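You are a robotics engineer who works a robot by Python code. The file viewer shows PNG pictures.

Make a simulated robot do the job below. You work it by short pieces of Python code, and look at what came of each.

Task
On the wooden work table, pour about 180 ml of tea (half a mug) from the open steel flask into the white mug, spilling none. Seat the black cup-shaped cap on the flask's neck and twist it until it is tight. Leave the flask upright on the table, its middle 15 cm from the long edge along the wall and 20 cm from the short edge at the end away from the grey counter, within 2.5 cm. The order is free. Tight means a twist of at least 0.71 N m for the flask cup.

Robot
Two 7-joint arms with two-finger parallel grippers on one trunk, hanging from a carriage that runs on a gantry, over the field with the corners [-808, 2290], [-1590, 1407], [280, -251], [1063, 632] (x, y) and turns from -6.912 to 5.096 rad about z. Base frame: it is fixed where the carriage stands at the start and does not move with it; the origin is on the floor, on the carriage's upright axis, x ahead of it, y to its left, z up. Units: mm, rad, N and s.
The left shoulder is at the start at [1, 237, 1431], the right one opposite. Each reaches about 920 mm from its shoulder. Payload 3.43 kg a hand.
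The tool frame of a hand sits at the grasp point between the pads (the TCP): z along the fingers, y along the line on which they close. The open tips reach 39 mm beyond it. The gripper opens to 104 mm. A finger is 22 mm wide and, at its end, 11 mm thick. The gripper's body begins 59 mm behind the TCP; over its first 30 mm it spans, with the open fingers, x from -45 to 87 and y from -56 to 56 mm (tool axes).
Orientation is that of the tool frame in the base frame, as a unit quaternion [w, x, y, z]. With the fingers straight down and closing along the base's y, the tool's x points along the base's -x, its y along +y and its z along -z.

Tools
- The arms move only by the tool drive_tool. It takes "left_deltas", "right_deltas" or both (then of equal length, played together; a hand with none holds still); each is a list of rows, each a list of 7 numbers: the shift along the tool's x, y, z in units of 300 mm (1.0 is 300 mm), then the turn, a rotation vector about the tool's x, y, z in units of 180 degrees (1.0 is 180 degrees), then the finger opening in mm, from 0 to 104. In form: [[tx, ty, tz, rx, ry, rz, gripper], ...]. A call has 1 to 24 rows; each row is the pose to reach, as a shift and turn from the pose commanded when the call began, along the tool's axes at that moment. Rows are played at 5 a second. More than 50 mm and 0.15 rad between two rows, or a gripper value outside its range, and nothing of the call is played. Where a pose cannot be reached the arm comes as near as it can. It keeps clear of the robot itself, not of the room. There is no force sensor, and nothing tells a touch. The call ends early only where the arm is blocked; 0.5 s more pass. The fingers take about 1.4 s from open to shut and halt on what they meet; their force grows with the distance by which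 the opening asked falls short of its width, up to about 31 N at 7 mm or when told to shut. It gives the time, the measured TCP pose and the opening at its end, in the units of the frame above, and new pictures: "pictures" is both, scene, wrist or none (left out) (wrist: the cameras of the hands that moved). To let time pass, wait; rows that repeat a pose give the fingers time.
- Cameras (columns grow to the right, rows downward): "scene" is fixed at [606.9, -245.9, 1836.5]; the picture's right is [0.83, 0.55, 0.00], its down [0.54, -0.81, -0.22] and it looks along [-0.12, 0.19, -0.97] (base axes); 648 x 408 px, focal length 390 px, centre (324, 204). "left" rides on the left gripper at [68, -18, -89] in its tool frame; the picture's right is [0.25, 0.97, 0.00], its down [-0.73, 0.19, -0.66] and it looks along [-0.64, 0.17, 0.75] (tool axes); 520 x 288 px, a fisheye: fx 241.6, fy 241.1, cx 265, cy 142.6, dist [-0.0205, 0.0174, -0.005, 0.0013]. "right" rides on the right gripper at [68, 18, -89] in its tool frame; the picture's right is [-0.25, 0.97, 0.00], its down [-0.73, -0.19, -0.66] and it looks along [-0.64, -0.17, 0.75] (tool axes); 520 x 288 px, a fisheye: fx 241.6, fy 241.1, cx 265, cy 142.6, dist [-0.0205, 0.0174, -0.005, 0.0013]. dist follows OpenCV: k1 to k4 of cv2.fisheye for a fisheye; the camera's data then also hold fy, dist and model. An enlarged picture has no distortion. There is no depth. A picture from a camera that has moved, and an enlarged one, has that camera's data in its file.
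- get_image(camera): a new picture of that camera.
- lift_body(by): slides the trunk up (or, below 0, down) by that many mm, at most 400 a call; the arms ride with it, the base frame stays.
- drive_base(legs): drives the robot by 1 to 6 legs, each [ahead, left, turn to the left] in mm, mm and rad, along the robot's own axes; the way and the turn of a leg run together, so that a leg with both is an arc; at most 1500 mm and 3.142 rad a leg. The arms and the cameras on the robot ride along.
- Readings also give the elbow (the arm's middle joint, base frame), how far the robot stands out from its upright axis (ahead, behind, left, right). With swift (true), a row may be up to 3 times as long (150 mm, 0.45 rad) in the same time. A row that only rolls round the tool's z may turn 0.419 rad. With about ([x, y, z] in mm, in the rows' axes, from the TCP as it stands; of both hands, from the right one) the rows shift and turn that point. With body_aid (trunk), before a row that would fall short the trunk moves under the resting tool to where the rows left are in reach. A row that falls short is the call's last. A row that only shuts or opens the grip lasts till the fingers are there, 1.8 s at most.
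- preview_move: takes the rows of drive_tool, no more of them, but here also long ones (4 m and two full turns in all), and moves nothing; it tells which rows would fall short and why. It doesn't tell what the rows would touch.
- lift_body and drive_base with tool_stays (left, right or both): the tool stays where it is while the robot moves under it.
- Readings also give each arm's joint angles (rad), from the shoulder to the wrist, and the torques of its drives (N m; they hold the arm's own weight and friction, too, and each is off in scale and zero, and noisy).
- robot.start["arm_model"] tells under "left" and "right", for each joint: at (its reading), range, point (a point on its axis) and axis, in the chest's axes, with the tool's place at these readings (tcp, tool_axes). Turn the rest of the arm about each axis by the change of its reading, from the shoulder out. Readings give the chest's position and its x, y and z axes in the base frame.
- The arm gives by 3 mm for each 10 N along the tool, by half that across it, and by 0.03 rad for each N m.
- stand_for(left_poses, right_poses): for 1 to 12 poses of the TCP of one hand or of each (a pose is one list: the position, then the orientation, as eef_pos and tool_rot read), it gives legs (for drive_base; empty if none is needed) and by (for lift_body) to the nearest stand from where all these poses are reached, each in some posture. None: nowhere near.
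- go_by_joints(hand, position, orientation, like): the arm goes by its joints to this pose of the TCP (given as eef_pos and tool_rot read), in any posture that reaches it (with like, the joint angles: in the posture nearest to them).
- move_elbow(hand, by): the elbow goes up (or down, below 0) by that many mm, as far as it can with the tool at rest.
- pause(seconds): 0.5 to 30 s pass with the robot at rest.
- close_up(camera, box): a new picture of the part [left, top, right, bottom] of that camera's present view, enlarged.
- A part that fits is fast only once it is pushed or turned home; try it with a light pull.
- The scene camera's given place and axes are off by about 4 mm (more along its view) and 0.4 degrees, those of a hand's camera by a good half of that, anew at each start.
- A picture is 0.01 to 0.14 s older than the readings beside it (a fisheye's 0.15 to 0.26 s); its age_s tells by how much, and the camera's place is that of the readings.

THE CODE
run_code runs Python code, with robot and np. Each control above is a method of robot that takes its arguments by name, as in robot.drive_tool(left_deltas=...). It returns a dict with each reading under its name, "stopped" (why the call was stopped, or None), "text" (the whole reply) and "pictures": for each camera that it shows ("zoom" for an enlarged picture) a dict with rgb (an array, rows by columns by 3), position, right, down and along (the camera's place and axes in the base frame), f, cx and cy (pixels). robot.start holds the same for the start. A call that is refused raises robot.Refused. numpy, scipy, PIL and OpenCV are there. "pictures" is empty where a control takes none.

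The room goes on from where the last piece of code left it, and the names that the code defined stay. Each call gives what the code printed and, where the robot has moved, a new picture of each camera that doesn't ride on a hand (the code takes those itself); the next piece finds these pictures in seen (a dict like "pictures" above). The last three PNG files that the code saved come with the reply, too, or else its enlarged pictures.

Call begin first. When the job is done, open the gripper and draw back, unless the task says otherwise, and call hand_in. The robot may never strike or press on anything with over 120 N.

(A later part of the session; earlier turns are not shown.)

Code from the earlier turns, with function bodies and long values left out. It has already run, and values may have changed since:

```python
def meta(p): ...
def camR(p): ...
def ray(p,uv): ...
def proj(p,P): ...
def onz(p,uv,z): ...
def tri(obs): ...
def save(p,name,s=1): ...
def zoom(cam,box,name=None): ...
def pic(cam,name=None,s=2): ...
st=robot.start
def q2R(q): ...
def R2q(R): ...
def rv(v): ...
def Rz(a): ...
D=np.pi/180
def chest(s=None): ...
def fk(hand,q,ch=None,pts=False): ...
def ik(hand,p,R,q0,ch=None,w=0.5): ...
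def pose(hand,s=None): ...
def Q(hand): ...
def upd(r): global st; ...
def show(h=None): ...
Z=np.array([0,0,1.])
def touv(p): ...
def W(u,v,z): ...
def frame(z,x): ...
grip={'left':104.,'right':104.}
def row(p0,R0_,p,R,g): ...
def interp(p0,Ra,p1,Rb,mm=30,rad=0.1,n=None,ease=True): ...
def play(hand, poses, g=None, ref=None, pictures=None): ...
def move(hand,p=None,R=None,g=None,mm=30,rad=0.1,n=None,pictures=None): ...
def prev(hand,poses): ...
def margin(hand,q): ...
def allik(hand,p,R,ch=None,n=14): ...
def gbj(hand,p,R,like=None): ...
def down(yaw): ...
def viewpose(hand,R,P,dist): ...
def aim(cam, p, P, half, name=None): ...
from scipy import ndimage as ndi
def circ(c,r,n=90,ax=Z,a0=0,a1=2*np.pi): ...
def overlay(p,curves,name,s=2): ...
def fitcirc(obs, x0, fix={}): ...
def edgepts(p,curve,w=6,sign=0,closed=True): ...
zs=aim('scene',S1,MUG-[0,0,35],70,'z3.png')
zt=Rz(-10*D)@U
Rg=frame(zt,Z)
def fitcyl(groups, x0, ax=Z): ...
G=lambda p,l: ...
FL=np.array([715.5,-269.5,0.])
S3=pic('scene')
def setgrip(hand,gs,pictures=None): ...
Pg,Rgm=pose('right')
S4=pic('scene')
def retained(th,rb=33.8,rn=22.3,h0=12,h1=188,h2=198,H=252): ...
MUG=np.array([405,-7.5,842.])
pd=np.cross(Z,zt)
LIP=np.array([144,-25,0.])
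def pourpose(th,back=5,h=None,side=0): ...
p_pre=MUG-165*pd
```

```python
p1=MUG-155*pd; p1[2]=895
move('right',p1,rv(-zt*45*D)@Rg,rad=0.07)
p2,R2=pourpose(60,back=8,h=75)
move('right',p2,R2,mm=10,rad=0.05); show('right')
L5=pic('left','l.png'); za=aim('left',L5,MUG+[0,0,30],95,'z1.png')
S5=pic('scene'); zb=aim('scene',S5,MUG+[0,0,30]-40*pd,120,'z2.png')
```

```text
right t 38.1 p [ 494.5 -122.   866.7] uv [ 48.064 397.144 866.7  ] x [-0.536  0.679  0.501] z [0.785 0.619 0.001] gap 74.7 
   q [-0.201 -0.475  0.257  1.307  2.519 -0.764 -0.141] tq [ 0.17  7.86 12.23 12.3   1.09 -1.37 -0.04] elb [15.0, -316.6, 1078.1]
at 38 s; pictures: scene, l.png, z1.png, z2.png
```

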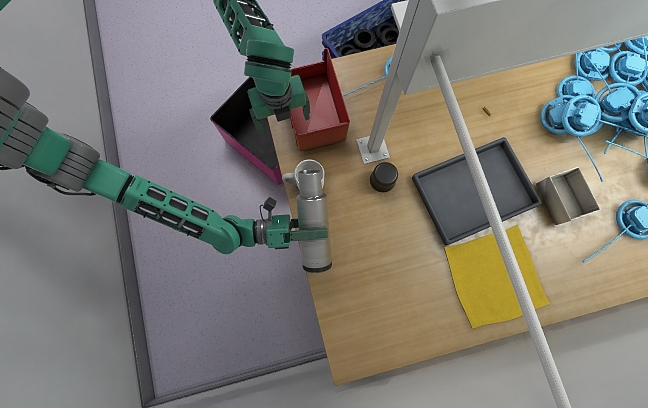

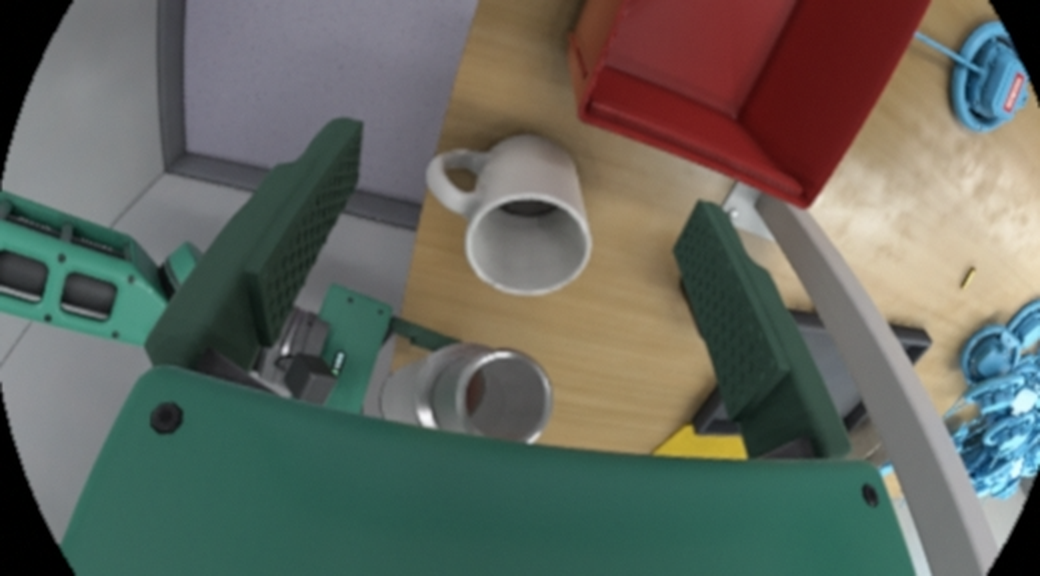

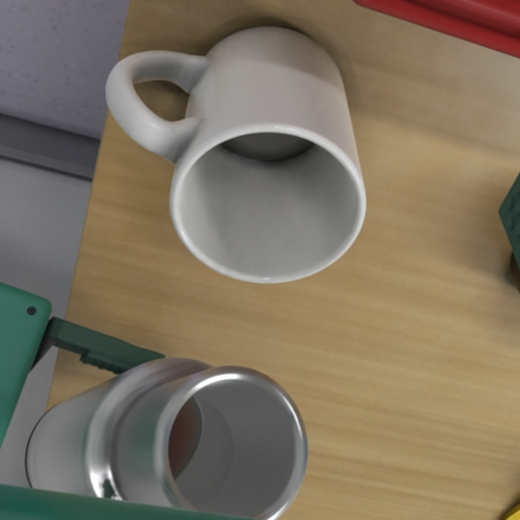

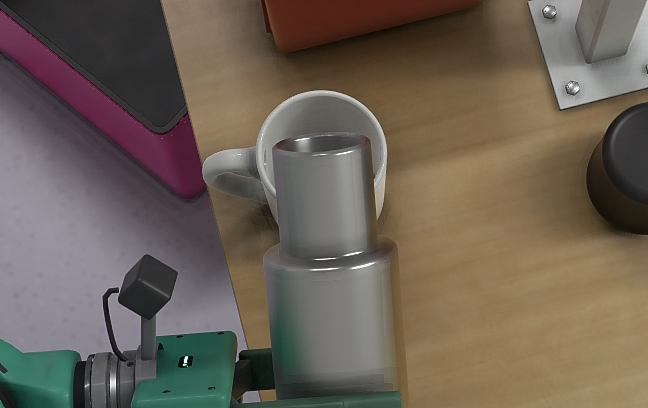

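```python
MOUTH=np.array([144,0,0.])
def flaskcurves(M=None):
    M=MOUTH if M is None else M
    p,R=pose('right'); ax=R[:,0]; m=p+R@M
    return [circ(m,22.3,ax=ax),circ(m-2*ax,27.3,ax=ax),circ(m-60*ax,38,ax=ax),circ(MUG-[0,0,1],40)]
overlay(za,flaskcurves(),'z1.png'); overlay(zb,flaskcurves(),'z2.png')
X,e=tri([(za,(237,447)),(zb,(321,143))]); p,R=pose('right'); print(X,e,R.T@(X-p))
```

```text
[420.797 -25.622 940.303] [1.612249451990251, 1.6122494519903363] [141.869   2.852   1.852]
at 38 s; pictures: z1.png, z2.png
```

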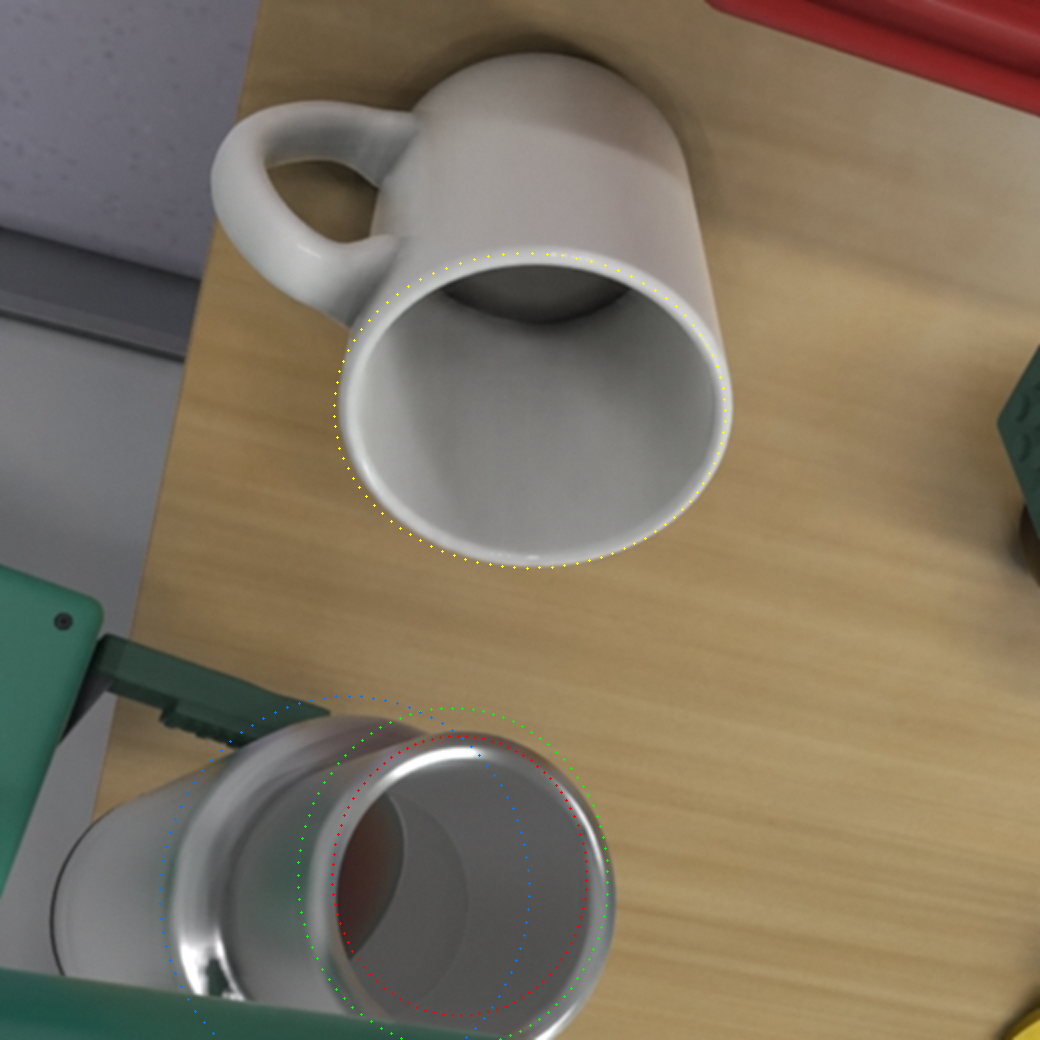

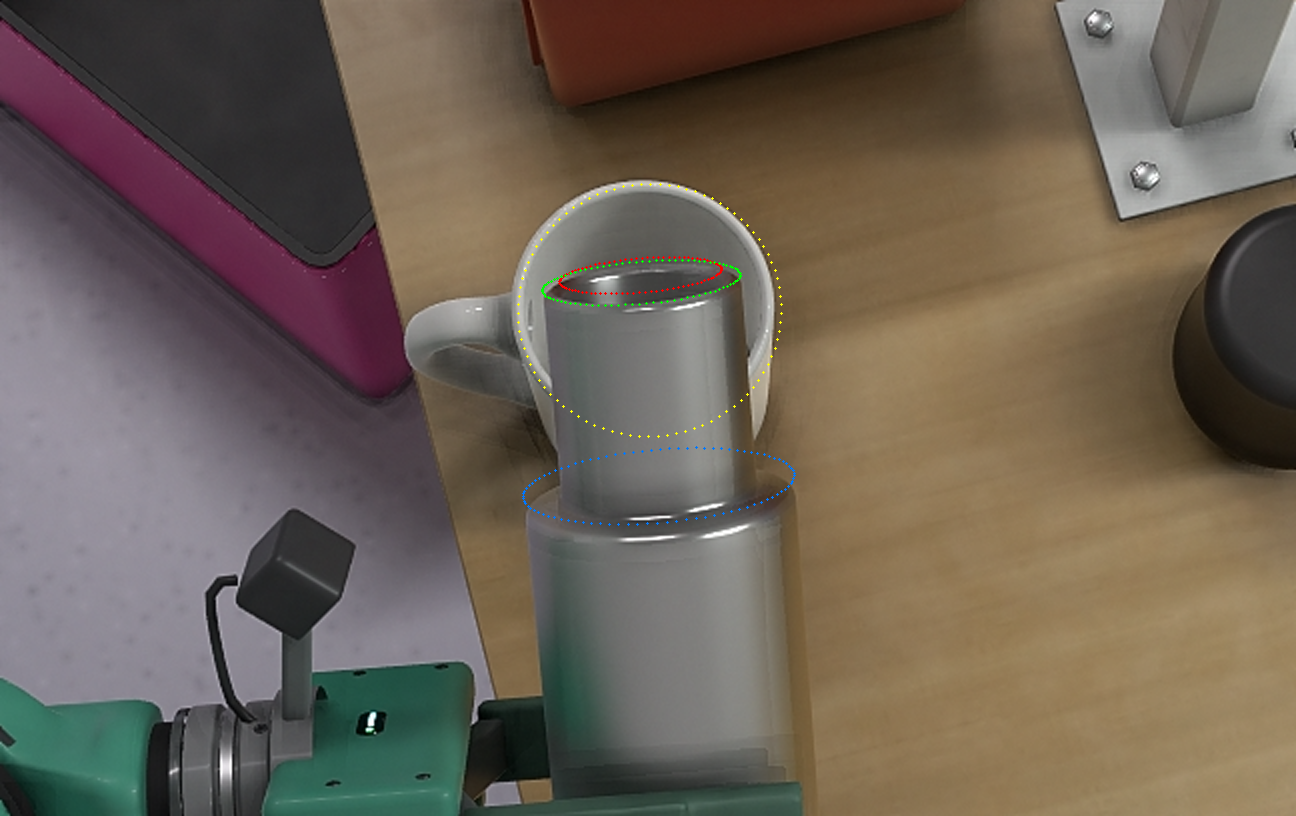

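```python
MOUTH=np.array([142,2,1.5]); LIP=MOUTH+[0,-25,0]
def look(n=''):
    global L5,za,zb,S5
    L5=pic('left'); za=aim('left',L5,MUG+[0,0,10],75,'z1.png')
    zb=aim('scene',S5,MUG+[0,0,10]-15*pd,75,'z2.png')
def tilt():
    p,R=pose('right'); return np.degrees(np.arccos(R[2,0]))
cmd=pourpose(72,back=3,h=30,side=-1.5)
move('right',*cmd,mm=8,rad=0.03); show('right'); print(tilt())
p,R=pose('right'); print('lip',p+R@LIP-MUG)
look()
```

```text
right t 40.6 p [ 492.1 -123.9  850.1] uv [ 45.047 397.661 850.1  ] x [-0.588  0.749  0.305] z [ 0.786  0.618 -0.001] gap 74.7 
   q [-0.197 -0.431  0.213  1.264  2.555 -0.798 -0.386] tq [-0.47  7.89 11.43 12.03  1.01 -1.38 -0.05] elb [26.0, -314.4, 1070.1]
72.21234838492867
lip [ 0.409 -3.623 29.578]
at 41 s; pictures: scene, z1.png, z2.png
```

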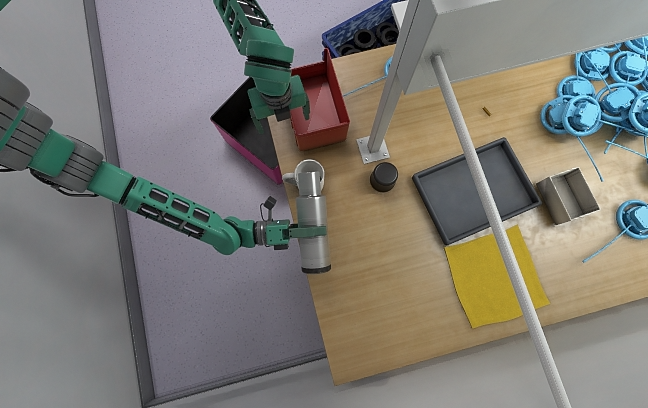

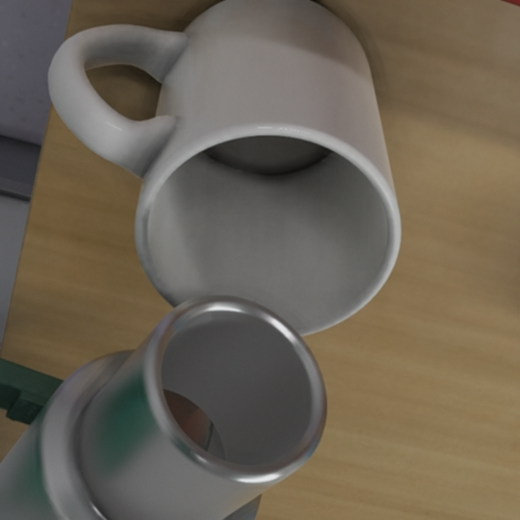

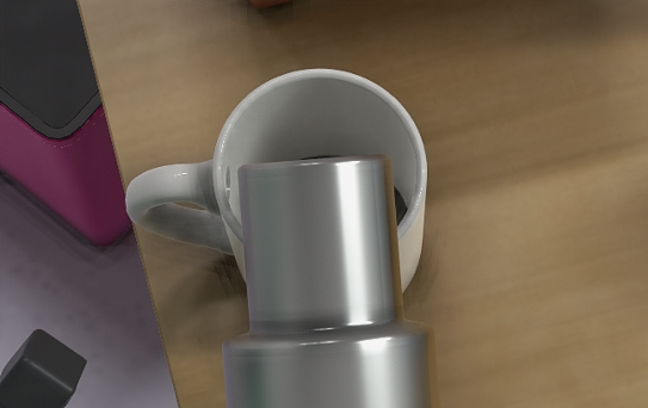

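```python
def tiltto(th,h=22,back=3,n=4,hold=2):
    global cmd
    new=pourpose(th,back=back,h=h,side=-1)
    ps=interp(*cmd,*new,n=n)+[new]*hold
    play('right',ps,ref=cmd); cmd=new
    p,R=pose('right'); print('t',st['time'],'cmd',th,'tilt',round(tilt(),2),'lip',p+R@LIP-MUG,'tq',st['right_joint torques'])
tiltto(77,22,n=8); look()
```

```text
t 42.6 cmd 77 tilt 77.15 lip [ 1.47  -3.826 21.963] tq [0.16, 7.04, 11.57, 12.14, 1.03, -1.38, -0.01]
at 43 s; pictures: scene, z1.png, z2.png
```

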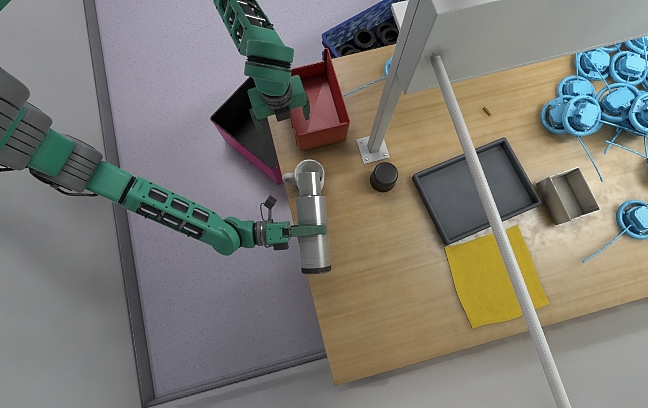

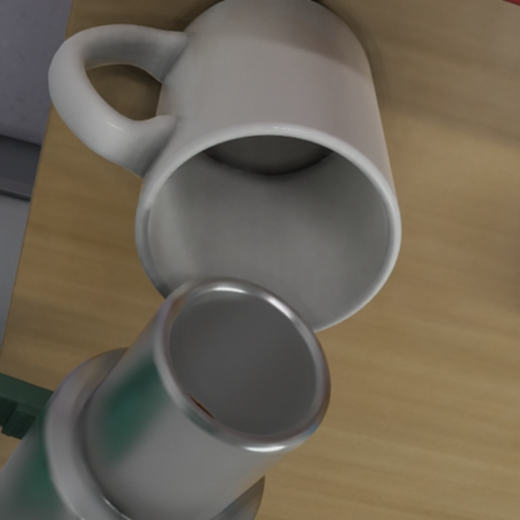

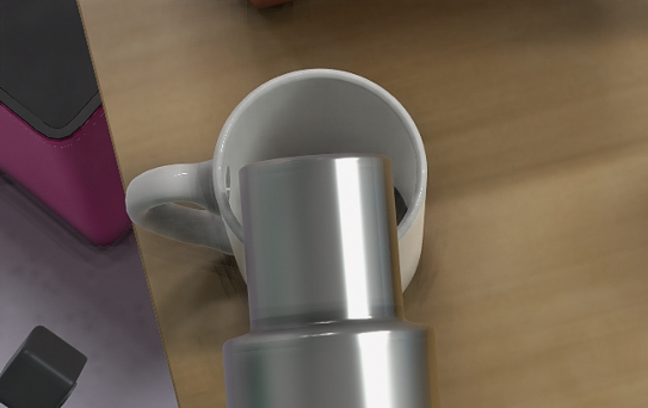

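```python
tiltto(80,19,n=6); look()
```

```text
t 44.5 cmd 80 tilt 80.05 lip [ 0.217 -2.791 18.479] tq [0.41, 7.78, 11.91, 11.69, 1.03, -1.28, -0.01]
at 45 s; pictures: scene, z1.png, z2.png
```

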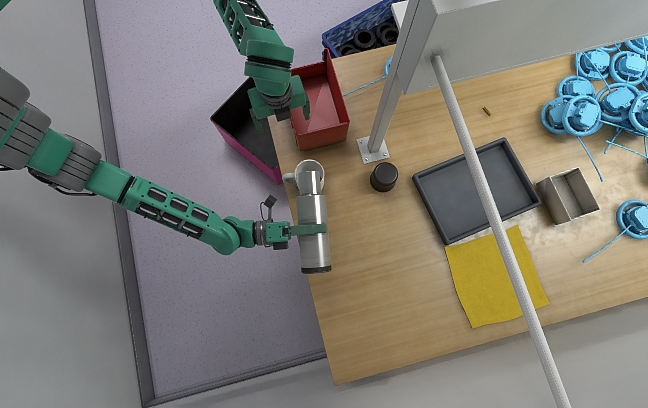

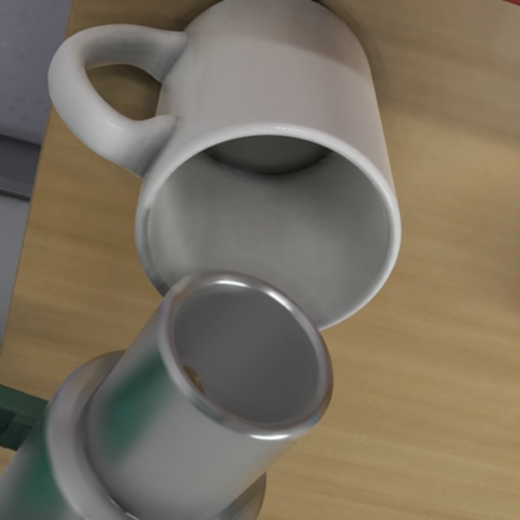

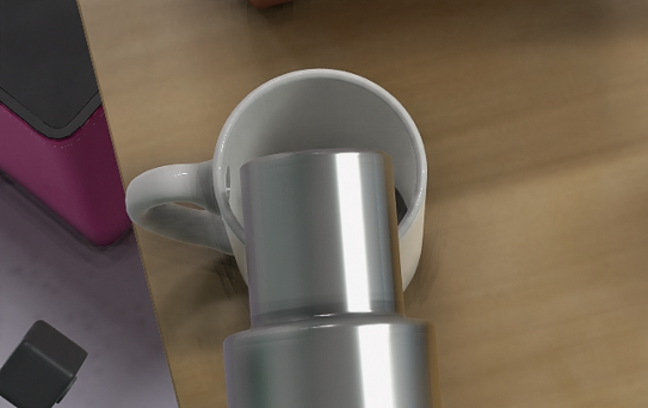

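```python
tiltto(82,17,n=5); look()
```

```text
t 46.5 cmd 82 tilt 81.92 lip [ 0.977 -2.74  17.902] tq [0.02, 7.55, 10.98, 11.74, 1.18, -1.49, -0.04]
at 47 s; pictures: scene, z1.png, z2.png
```

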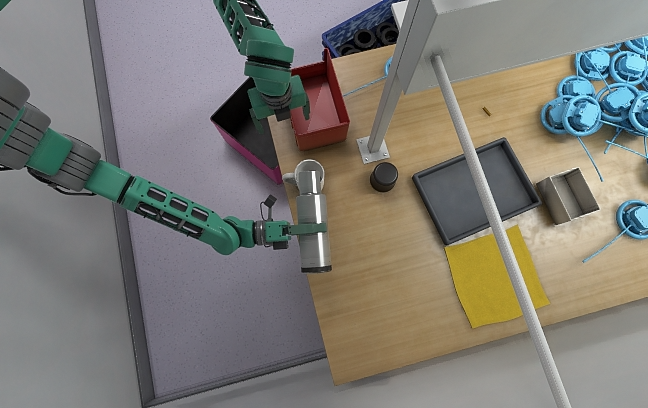

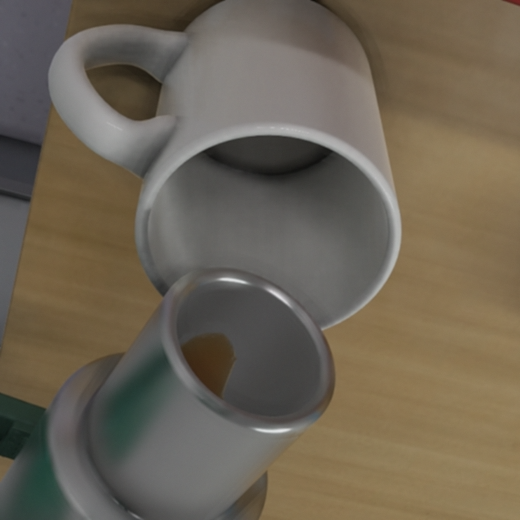

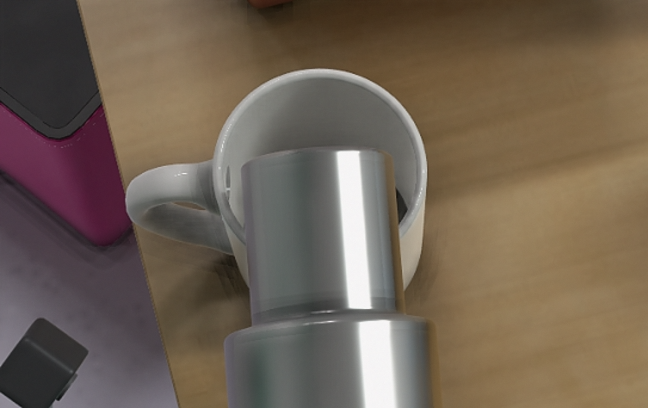

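```python
tiltto(85,15,n=5,hold=1); look()
```

```text
t 48.5 cmd 85 tilt 85.07 lip [ 2.49  -3.992 15.089] tq [0.09, 7.74, 11.59, 12.53, 1.1, -1.34, 0.03]
at 49 s; pictures: scene, z1.png, z2.png
```

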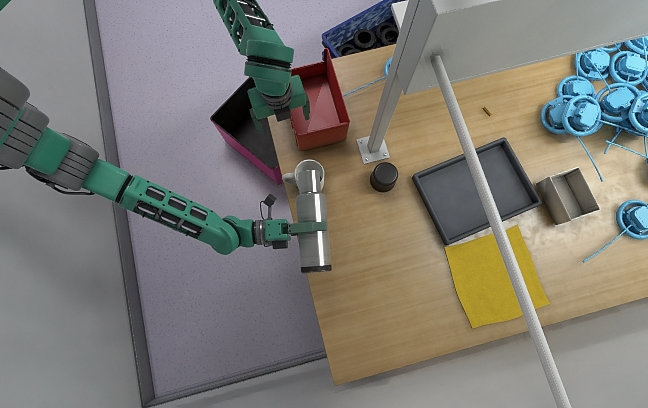

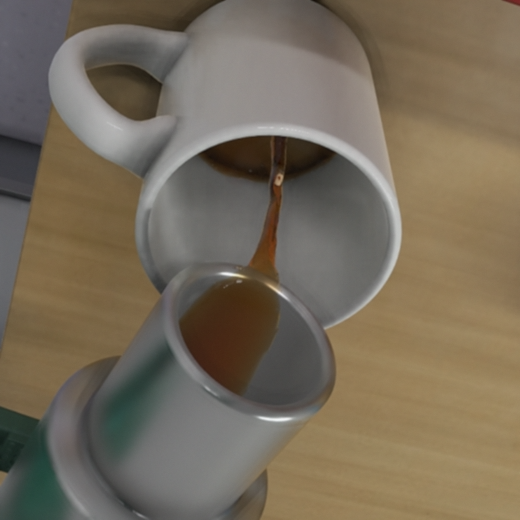

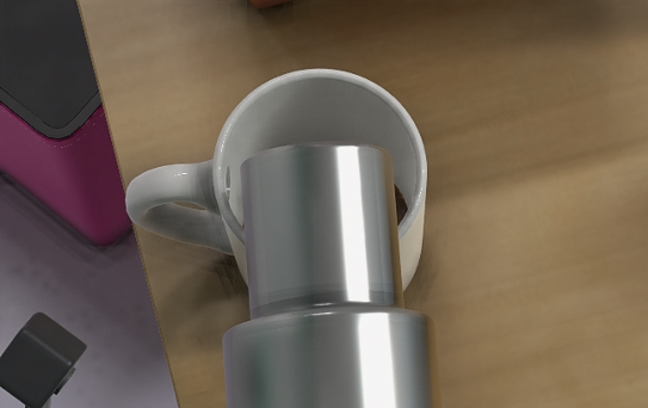

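```python
rimL,e=fitcirc([(za,[(136,225),(268,124),(401,228),(350,316),(160,287),(170,155),(365,160)])],[405,-7,843,40],{2:843}); print(rimL,e)
def wallz(p,uv,c,r=35.6):
    d=ray(p,uv); o=p['position']-np.r_[c[:2],0]
    a=d[:2]@d[:2]; b=2*o[:2]@d[:2]; cc=o[:2]@o[:2]-r*r
    t=(-b+np.sqrt(b*b-4*a*cc))/(2*a); return o[2]+t*d[2]
print('floor',[wallz(za,uv,rimL) for uv in [(270,175),(205,151),(331,151)]])
def level(p,c=None,r=35.6,azs=(-50,-40,-30,-20,20,30,40,50)):
    c=rimL if c is None else c
    f=c[:2]-p['position'][:2]; a0=np.arctan2(f[1],f[0]); out=[]
    g=ndi.gaussian_filter(p['rgb'].astype(float),(1,1,0)); br=(g[...,0]-g[...,2])/(g.sum(2)+10)
    for az in azs:
        zs_=np.arange(825,752,-.25); P=np.stack([c[0]+r*np.cos(a0+az*D)+0*zs_,c[1]+r*np.sin(a0+az*D)+0*zs_,zs_],1)
        uv=proj(p,P); v=ndi.map_coordinates(br,[uv[:,1],uv[:,0]],order=1)
        i=np.argmax(v>0.07); out.append(zs_[i] if v[i]>0.07 else np.nan)
    return np.array(out)
upd(robot.pause(seconds=3)); look(); print(st['time'],level(za))
```

```text
[403.522  -5.059 843.     39.621] 0.42940004973354967
floor [np.float64(753.422372403329), np.float64(751.6209785801932), np.float64(750.9654896013278)]
55.6 [768.25 768.25 768.5  768.25 767.75 767.5  767.25 767.  ]
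at 56 s; pictures: scene, z1.png, z2.png
```

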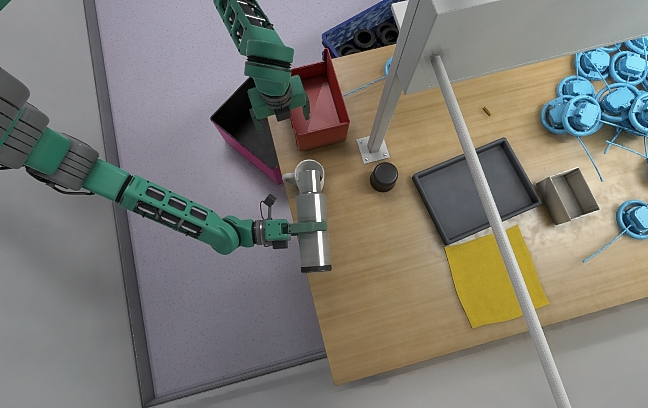

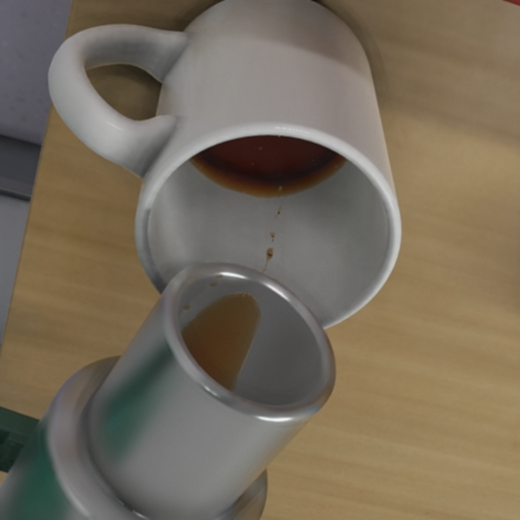

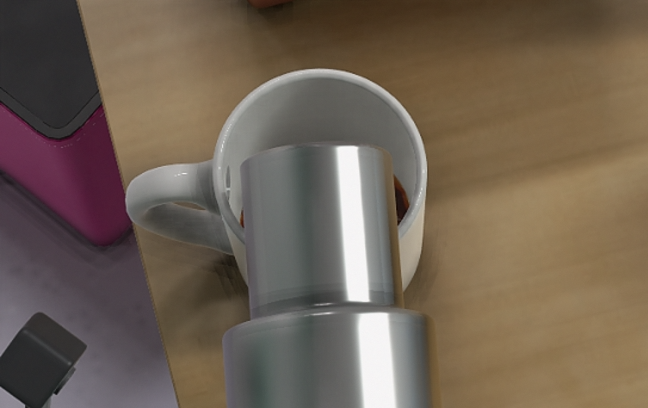

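```python
tiltto(87.5,14,back=5,n=5,hold=1)
for i in range(3):
    upd(robot.pause(seconds=2)); look(); print(st['time'],level(za))
```

```text
t 60.9 cmd 87.5 tilt 87.5 lip [ 2.93  -4.443 13.918] tq [-0.7, 7.06, 10.89, 11.95, 1.17, -1.24, 0.02]
63.0 [783.75 783.75 783.5  825.   782.75 783.   782.75 782.25]
66.4 [789.25 789.   788.75 788.75 789.   789.25 788.75 788.5 ]
69.5 [792.25 791.75 791.5  791.75 792.25 791.75 791.5  790.5 ]
at 70 s; pictures: scene, z1.png, z2.png
```

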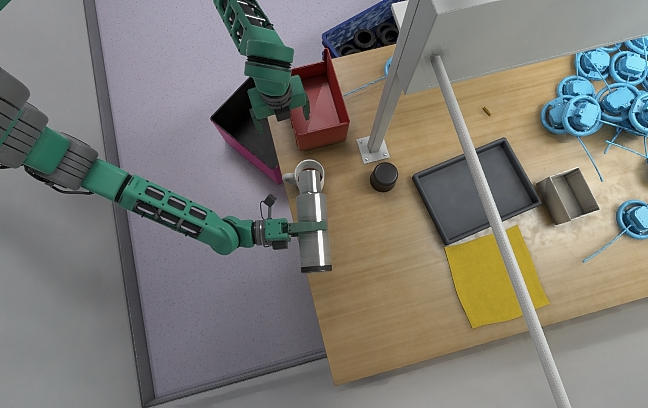

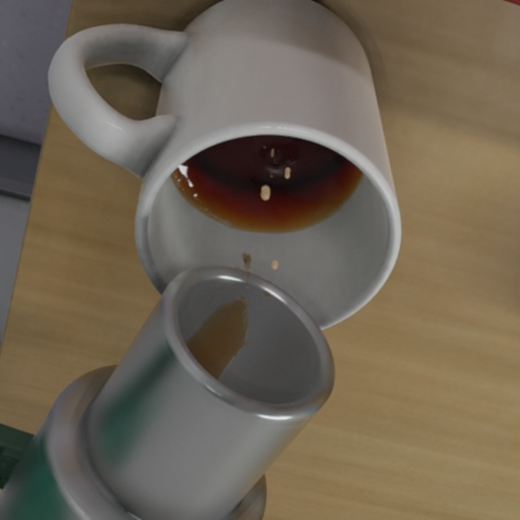

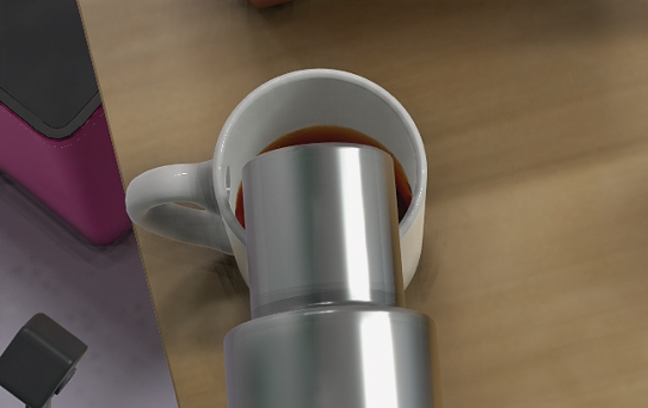

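```python
tiltto(84,16,back=4,n=4,hold=1)
upd(robot.pause(seconds=2)); look(); print(level(za))
o=edgepts(zb,circ([402.6,-8.5,843],39.7),5,-1); o=[q for q in o if q[1]<200 and q[0]>225]
rimS,e=fitcirc([(zb,o+[(427,190)])],[402.6,-8.5,843,39.7],{2:843,3:39.7}); print(rimS,e)
print(level(zb,rimS,azs=(-50,-40,-30,-20,-10,0,10,20,30,40,50)))
rS,e=fitcirc([(zs,[(204,183),(323,69),(443,183),(323,297)])],[402.6,-8.5,843,39.7],{2:843}); print(rS)
print('scene floor',[wallz(zs,uv,rS) for uv in [(330,165),(262,192),(400,194),(240,235),(421,222)]])
iS,e=fitcirc([(zs,[(214,183),(323,79),(433,183),(323,286)])],[402.6,-8.5,843,36],{2:843}); print(iS)
print('floor circle',fitcirc([(zs,[(330,165),(262,192),(400,194),(240,235),(421,222)])],[rS[0],rS[1],755,35],{0:rS[0],1:rS[1]}))
```

```text
t 74.9 cmd 84 tilt 84.23 lip [ 3.039 -5.33  15.688] tq [-0.28, 6.64, 10.33, 11.34, 0.94, -1.06, 0.07]
[788.25 788.5  788.75 788.75 788.25 788.   787.25 786.75]
[402.986  -8.126 843.     39.7  ] 0.17215691434220817
[783.25 783.75 784.5  784.75 785.5  785.75 785.5  785.5  785.5     nan    nan]
[403.348  -8.109 843.     39.689]
scene floor [np.float64(749.9329728666421), np.float64(752.4921690852964), np.float64(744.7038560674439), np.float64(745.265846451631), np.float64(743.1840273796558)]
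[403.288  -8.016 843.     36.203]
floor circle (array([403.348,  -8.109, 754.301,  34.282]), np.float64(0.34168909986068596))
at 77 s; pictures: scene, z1.png, z2.png
```

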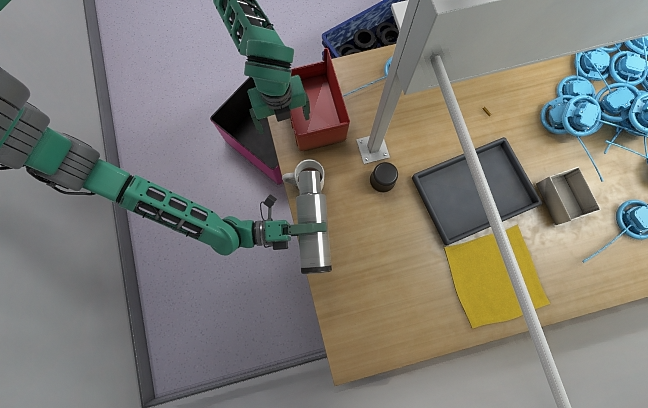

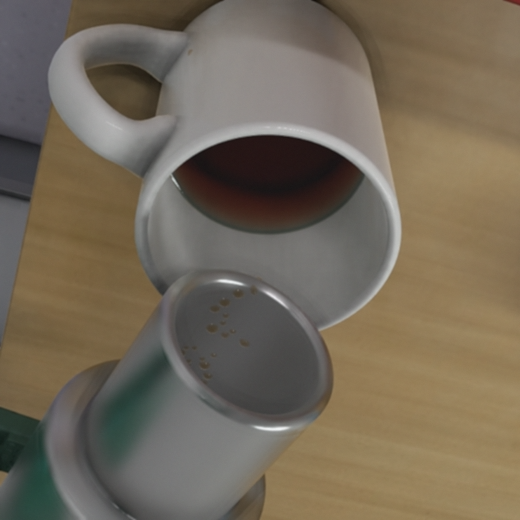

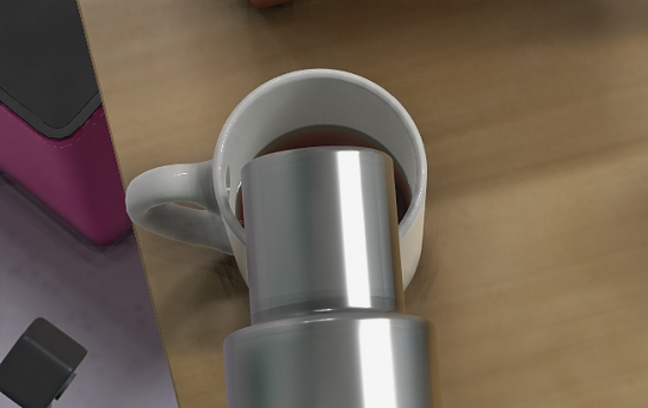

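```python
def level2(p,c=None,r=35.6,azs=(-50,-40,-30,-20,20,30,40,50),z0=812,z1=780):
    c=rimL if c is None else c
    f=c[:2]-p['position'][:2]; a0=np.arctan2(f[1],f[0]); out=[]
    g=ndi.gaussian_filter(p['rgb'][...,2].astype(float),1)
    for az in azs:
        zs_=np.arange(z0,z1,-.25); P=np.stack([c[0]+r*np.cos(a0+az*D)+0*zs_,c[1]+r*np.sin(a0+az*D)+0*zs_,zs_],1)
        uv=proj(p,P); v=ndi.map_coordinates(g,[uv[:,1],uv[:,0]],order=1)
        out.append(zs_[np.argmin(np.gradient(v))])
    return np.array(out)
print(level2(za),level2(zb,rimS,azs=(-30,-20,-10,0,10,20,30)))
tiltto(88.7,13,back=5,n=8,hold=1)
for i in range(10):
    za=aim('left',L5,MUG+[0,0,10],75,'z1.png'); lv=level2(za); print(i,np.median(lv),lv)
    if np.median(lv)>=799.8: break
    upd(robot.pause(seconds=0.7))
tiltto(83,17,back=4,n=4,hold=1)
upd(robot.pause(seconds=2)); look(); print(level2(za),level2(zb,rimS,azs=(-30,-20,-10,0,10,20,30)))
```

```text
[792.   792.25 792.25 792.25 791.75 791.5  791.   791.  ] [789.5  788.25 790.   789.   789.25 789.25 789.25]
t 79.3 cmd 88.7 tilt 88.84 lip [ 3.184 -4.946 13.379] tq [-0.16, 7.44, 10.18, 11.43, 1.03, -1.03, 0.01]
0 794.625 [794.75 794.75 794.75 794.75 794.5  794.   794.   793.75]
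1 798.25 [798.25 798.25 798.25 798.25 798.25 797.75 797.5  797.25]
2 799.625 [799.75 800.   800.   800.   799.5  799.5  799.   799.  ]
3 801.375 [801.5  801.5  801.75 801.75 801.25 801.   800.75 800.25]
t 84.7 cmd 83 tilt 83.07 lip [ 2.482 -4.092 16.993] tq [-0.23, 6.17, 10.56, 11.38, 0.87, -1.06, -0.01]
[801.   800.75 801.25 801.25 800.5  800.5  800.   799.75] [797.75 798.75 798.75 799.   798.5  798.75 798.25]
at 87 s; pictures: scene, z1.png, z2.png
```

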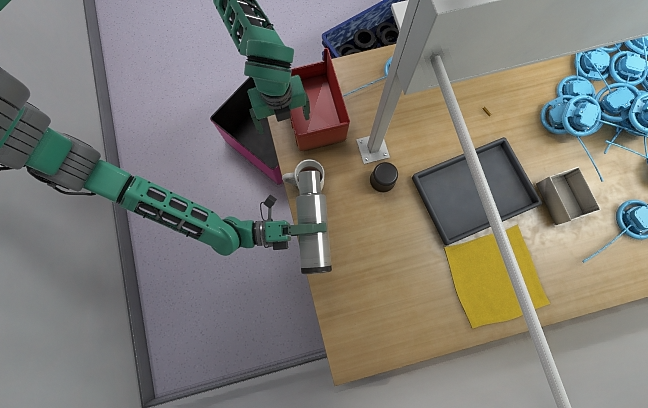

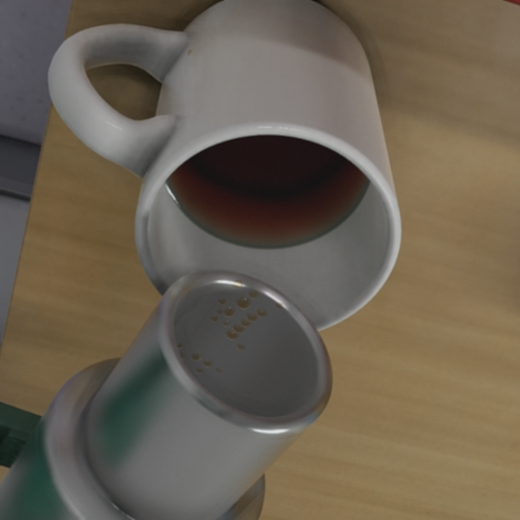

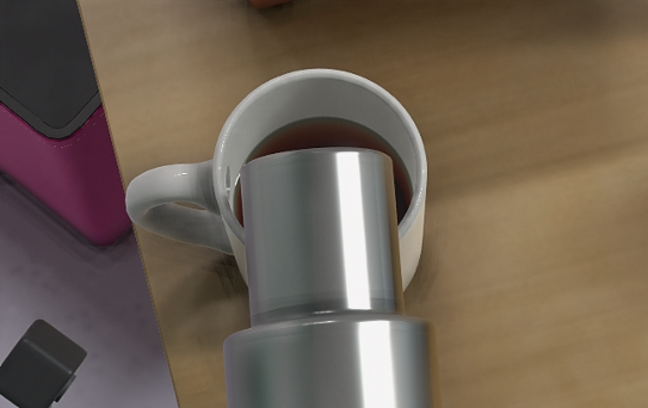

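```python
tiltto(72,32,back=4,n=7,hold=0)
tiltto(60,75,back=8,n=8,hold=0)
p1=MUG-160*pd; p1[2]=897
move('right',p1,rv(-zt*45*D)@Rg,mm=10,rad=0.07)
p1=MUG-190*pd; p1[2]=900
move('right',p1,Rg,mm=10,rad=0.07); show('right')
L5=pic('left'); za=aim('left',L5,MUG+[0,0,-20],110,'z1.png')
S5=pic('scene'); zb=aim('scene',S5,MUG+[0,0,-40]-30*pd,130,'z2.png')
```

```text
t 88.7 cmd 72 tilt 72.24 lip [ 1.277 -4.259 31.616] tq [-0.31, 7.23, 10.64, 10.36, 0.91, -1.11, 0.01]
t 90.8 cmd 60 tilt 60.01 lip [ 4.62  -6.927 74.956] tq [-0.15, 6.81, 10.91, 11.3, 0.86, -1.18, 0.01]
right t 96.0 p [ 521.8 -157.1  901.6] uv [ 40.17  353.383 901.6  ] x [0.003 0.005 1.   ] z [ 0.786  0.618 -0.005] gap 74.7 
   q [-0.052 -0.543  0.41   1.311  2.278 -0.827  1.166] tq [ 0.33  6.59 11.57 11.57  1.18 -0.63  0.  ] elb [19.0, -304.8, 1080.3]
at 96 s; pictures: scene, z1.png, z2.png
```

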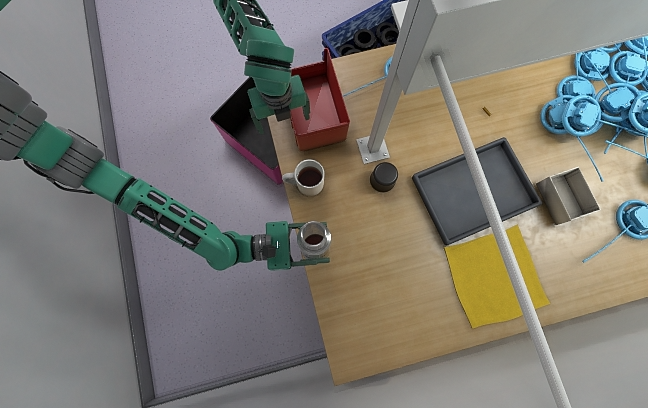

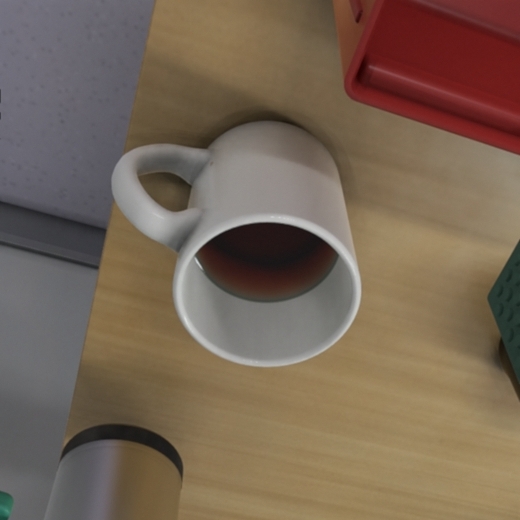

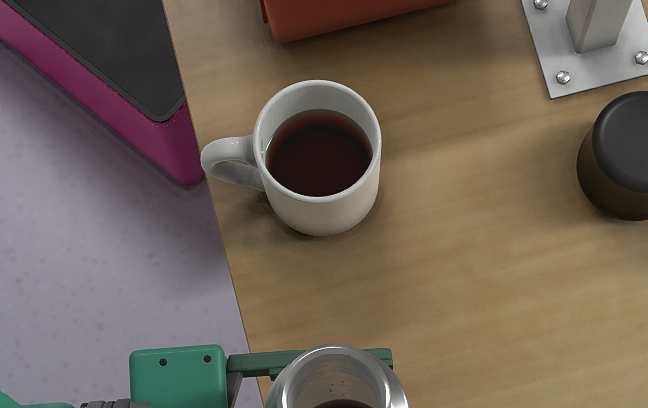

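```python
PC=W(95,335,0)
move('right',PC+[0,0,895],Rg,mm=15)
move('right',PC+[0,0,864],Rg,mm=10); show('right')
move('right',PC+[0,0,858],Rg,mm=2); show('right')
setgrip('right',[72,78,84,95,95]); show('right')
S6=pic('scene'); zb=aim('scene',S6,PC+[0,0,900],110,'z2.png')
```

```text
right t 99.1 p [ 571.5 -129.6  864.8] uv [ 93.83  334.756 864.8  ] x [-0.002  0.001  1.   ] z [0.787 0.616 0.001] gap 74.7 
   q [-0.133 -0.267  0.298  1.07   2.44  -0.812  0.991] tq [-0.36 11.72 12.43 11.09  0.96 -1.02  0.07] elb [84.8, -303.2, 1067.9]
right t 100.3 p [ 572.5 -126.9  859.1] uv [ 96.508 335.815 859.1  ] x [-0.004 -0.     1.   ] z [0.787 0.616 0.004] gap 74.7 
   q [-0.136 -0.248  0.284  1.049  2.459 -0.819  0.974] tq [-0.25 10.18 10.93  9.8   0.72 -0.74 -0.1 ] elb [92.0, -302.8, 1065.5]
right t 101.9 p [ 571.9 -127.1  858.3] uv [ 95.958 336.128 858.3  ] x [-0.001 -0.002  1.   ] z [0.787 0.616 0.002] gap 94.5 
   q [-0.136 -0.244  0.283  1.044  2.463 -0.82   0.974] tq [-0.08  9.15  9.95  9.09  0.62 -0.57  0.03] elb [93.1, -304.6, 1066.0]
at 102 s; pictures: scene, z2.png
```

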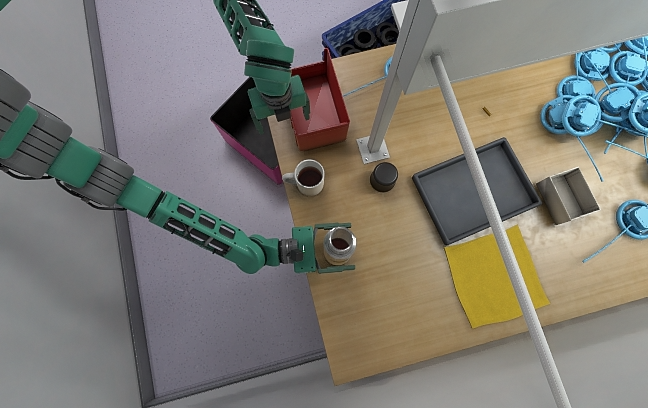

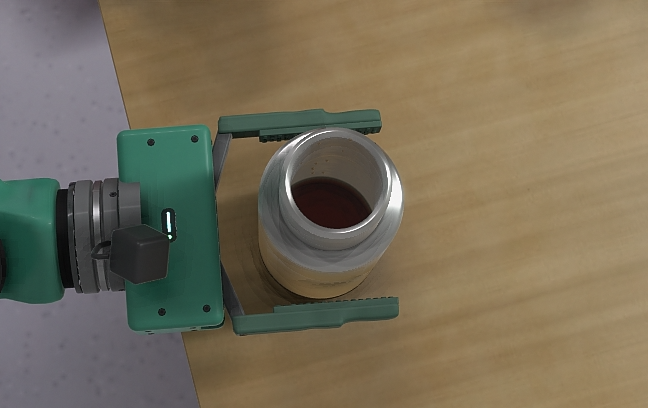

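```python
p,R=pose('right')
move('right',np.r_[PC[:2],846],Rg,mm=5)
setgrip('right',[86,80,74,60,0,0]); show('right')
top=PC+[0,0,1075]
print(prev('left',[(np.array([330,10,1080.]),down(-38*D)),(top,down(-38*D)),(top,down(0)),(top,down(-90*D)),(top,down(-179*D)),(top,down(-270*D)),(top,down(-320*D))]))
for hz in (1386,1440):
  for z in (1075,1005):
    print(ik('left',PC+[0,0,z],down(-38*D),Q('left'),(np.r_[chest()[0][:2],hz],np.eye(3))))
print(chest()[0])
```

```text
right t 105.6 p [ 572.2 -129.6  847.3] uv [ 94.298 334.235 847.3  ] x [-0.001 -0.002  1.   ] z [0.786 0.618 0.002] gap 74.4 
   q [-0.131 -0.209  0.253  1.002  2.498 -0.85   0.944] tq [-0.26  9.28  9.78  8.81  0.78 -0.8   0.01] elb [102.3, -302.4, 1066.8]
left hand would fall short: row 6, 7 (row 6: joint 6, 7 at its end (1 is at the shoulder); short by 1.0 mm and 0.942 rad; another posture of the arm reaches the last pose; with body_aid the robot looks for a place from which the rows are in reach)
(array([-0.549,  0.332,  0.659,  0.984,  2.075,  2.602,  1.961]), np.float64(0.003287076134795917))
(array([-0.549,  0.33 ,  0.501,  1.019,  2.268,  2.348,  2.154]), np.float64(0.003325025284972842))
(array([-0.549,  0.33 ,  0.531,  1.021,  2.227,  2.406,  2.113]), np.float64(0.003255093156075416))
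(array([-0.549,  0.341,  0.409,  0.985,  2.392,  2.155,  2.278]), np.float64(0.0037482360145588505))
[  86.2  -67.5 1385. ]
at 106 s; pictures: scene
```

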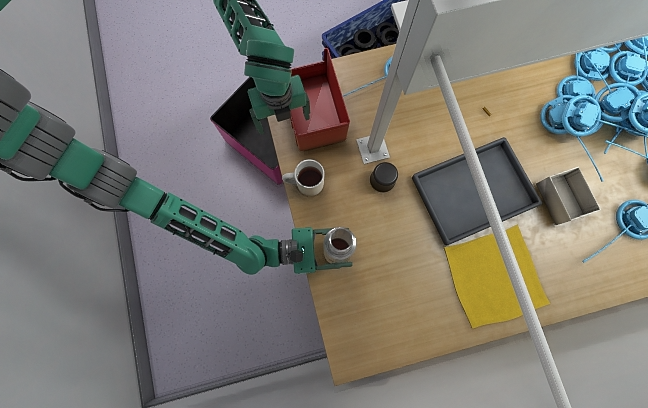

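```python
move('left',[320,20,1075.],down(-38*D)); move('left',top,down(-38*D))
mv=[]
def mouthview(name=None):
    L=pic('left'); z=aim('left',L,PC+[0,0,995],50,name); mv.append((z,pose('left'))); return z
mouthview('z1.png'); show('left')
move('left',top,down(-128*D),rad=0.13); mouthview('z2.png'); show('left')
move('left',top,down(-218*D),rad=0.13); mouthview('z3.png'); show('left')
```

```text
move error [ 0.1 -1.7  3.2] 0.00856018225571097
left t 110.2 p [ 573.1 -127.4 1075.5] uv [  96.536  335.035 1075.5  ] x [-0.788  0.616 -0.003] z [ 0.004  0.001 -1.   ] gap 103.8 
   q [-0.548  0.211  0.991  0.688  2.211  2.423  2.098] tq [ 0.53 20.26 19.68  9.93  0.16  0.02  0.  ] elb [255.7, 62.6, 1207.6]
left t 113.8 p [ 571.5 -127.7 1074.9] uv [  95.244  336.025 1074.9  ] x [ 0.613  0.79  -0.001] z [ 0.001 -0.002 -1.   ] gap 103.8 
   q [-0.55   0.171  1.199  0.452  2.306  2.293  0.623] tq [ 0.55 20.29 19.64  9.44  0.07  0.04 -0.08] elb [253.9, 69.9, 1228.5]
left t 117.6 p [ 571.8 -129.  1074.9] uv [  94.477  334.934 1074.9  ] x [ 0.787 -0.617 -0.002] z [-0.002  0.001 -1.   ] gap 103.8 
   q [-0.55   0.175  1.314  0.278  2.358  2.211 -0.895] tq [ 0.68 20.9  19.68  9.46 -0.04  0.14 -0.06] elb [250.3, 69.2, 1250.9]
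at 118 s; pictures: scene, z1.png, z2.png, z3.png
```

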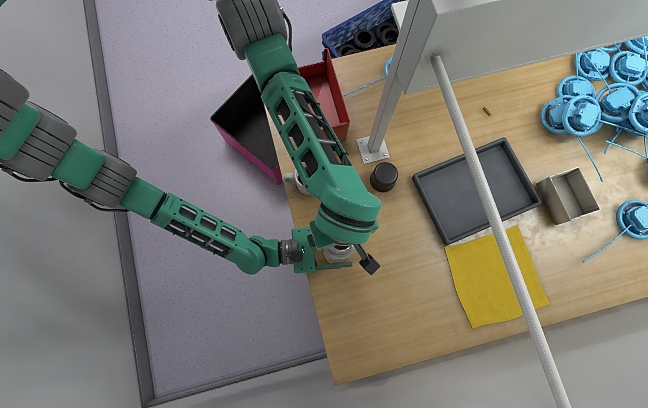

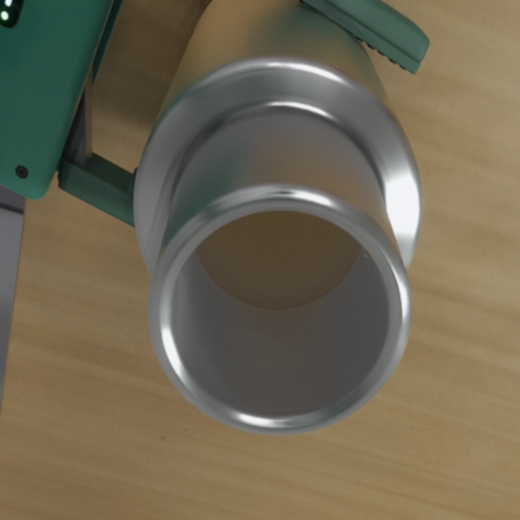

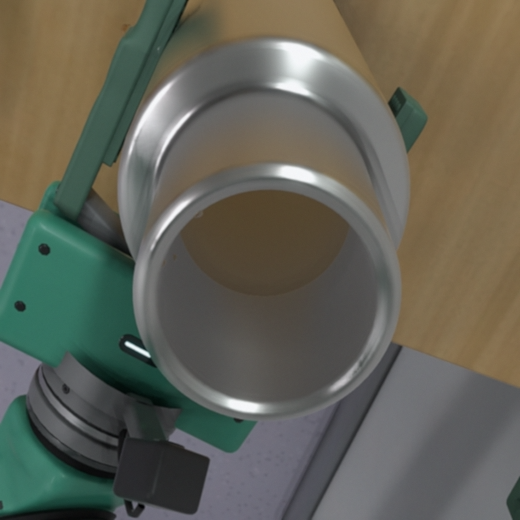

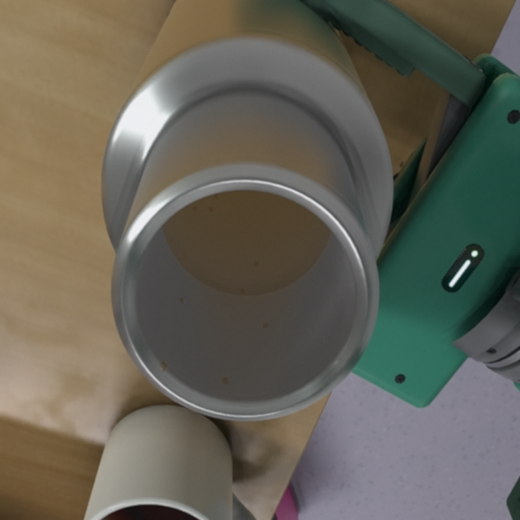

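```python
move('left',top,down(-308*D),rad=0.13); mouthview('z1.png'); show('left')
move('left',top,down(-173*D),rad=0.15); move('left',top,down(-38*D),rad=0.15); mouthview('z2.png'); show('left')
clicks=[[(149,312),(411,305),(280,434),(280,185)],[(133,293),(401,290),(267,419),(267,163)],[(112,295),(379,290),(246,419),(246,164)]]
for (z,ps),c in zip(mv,clicks):
    x,e=fitcirc([(z,c)],[572,-128,998,27.3],{2:998}); print(x,e,ps[1].T@(x[:3]-ps[0]))
```

```text
left t 121.4 p [ 571.8 -128.9 1075.2] uv [  94.552  335.    1075.2  ] x [-0.614 -0.789 -0.   ] z [ 0.  0. -1.] gap 103.8 
   q [-0.552  0.173  1.307  0.305  2.342  2.234 -2.477] tq [ 0.38 20.56 19.5   9.58  0.    0.18 -0.02] elb [252.6, 71.2, 1244.5]
left t 130.9 p [ 572.3 -127.  1076.7] uv [  96.3    335.897 1076.7  ] x [-0.789  0.615 -0.001] z [ 0.003  0.001 -1.   ] gap 103.8 
   q [-0.55   0.374  0.559  1.07   2.018  2.667  1.906] tq [ 0.51 21.22 18.13  9.46  0.16 -0.01 -0.01] elb [265.6, 56.4, 1168.7]
[ 578.288 -127.712  998.      27.635] 0.0463161134723693 [-4.037  2.703 77.522]
[ 572.822 -130.567  998.      27.721] 0.15856719889220194 [-1.388  2.664 76.906]
[ 571.859 -125.064  998.      27.542] 0.14847542419970505 [-2.235 -3.186 76.902]
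at 131 s; pictures: scene, z1.png, z2.png
```

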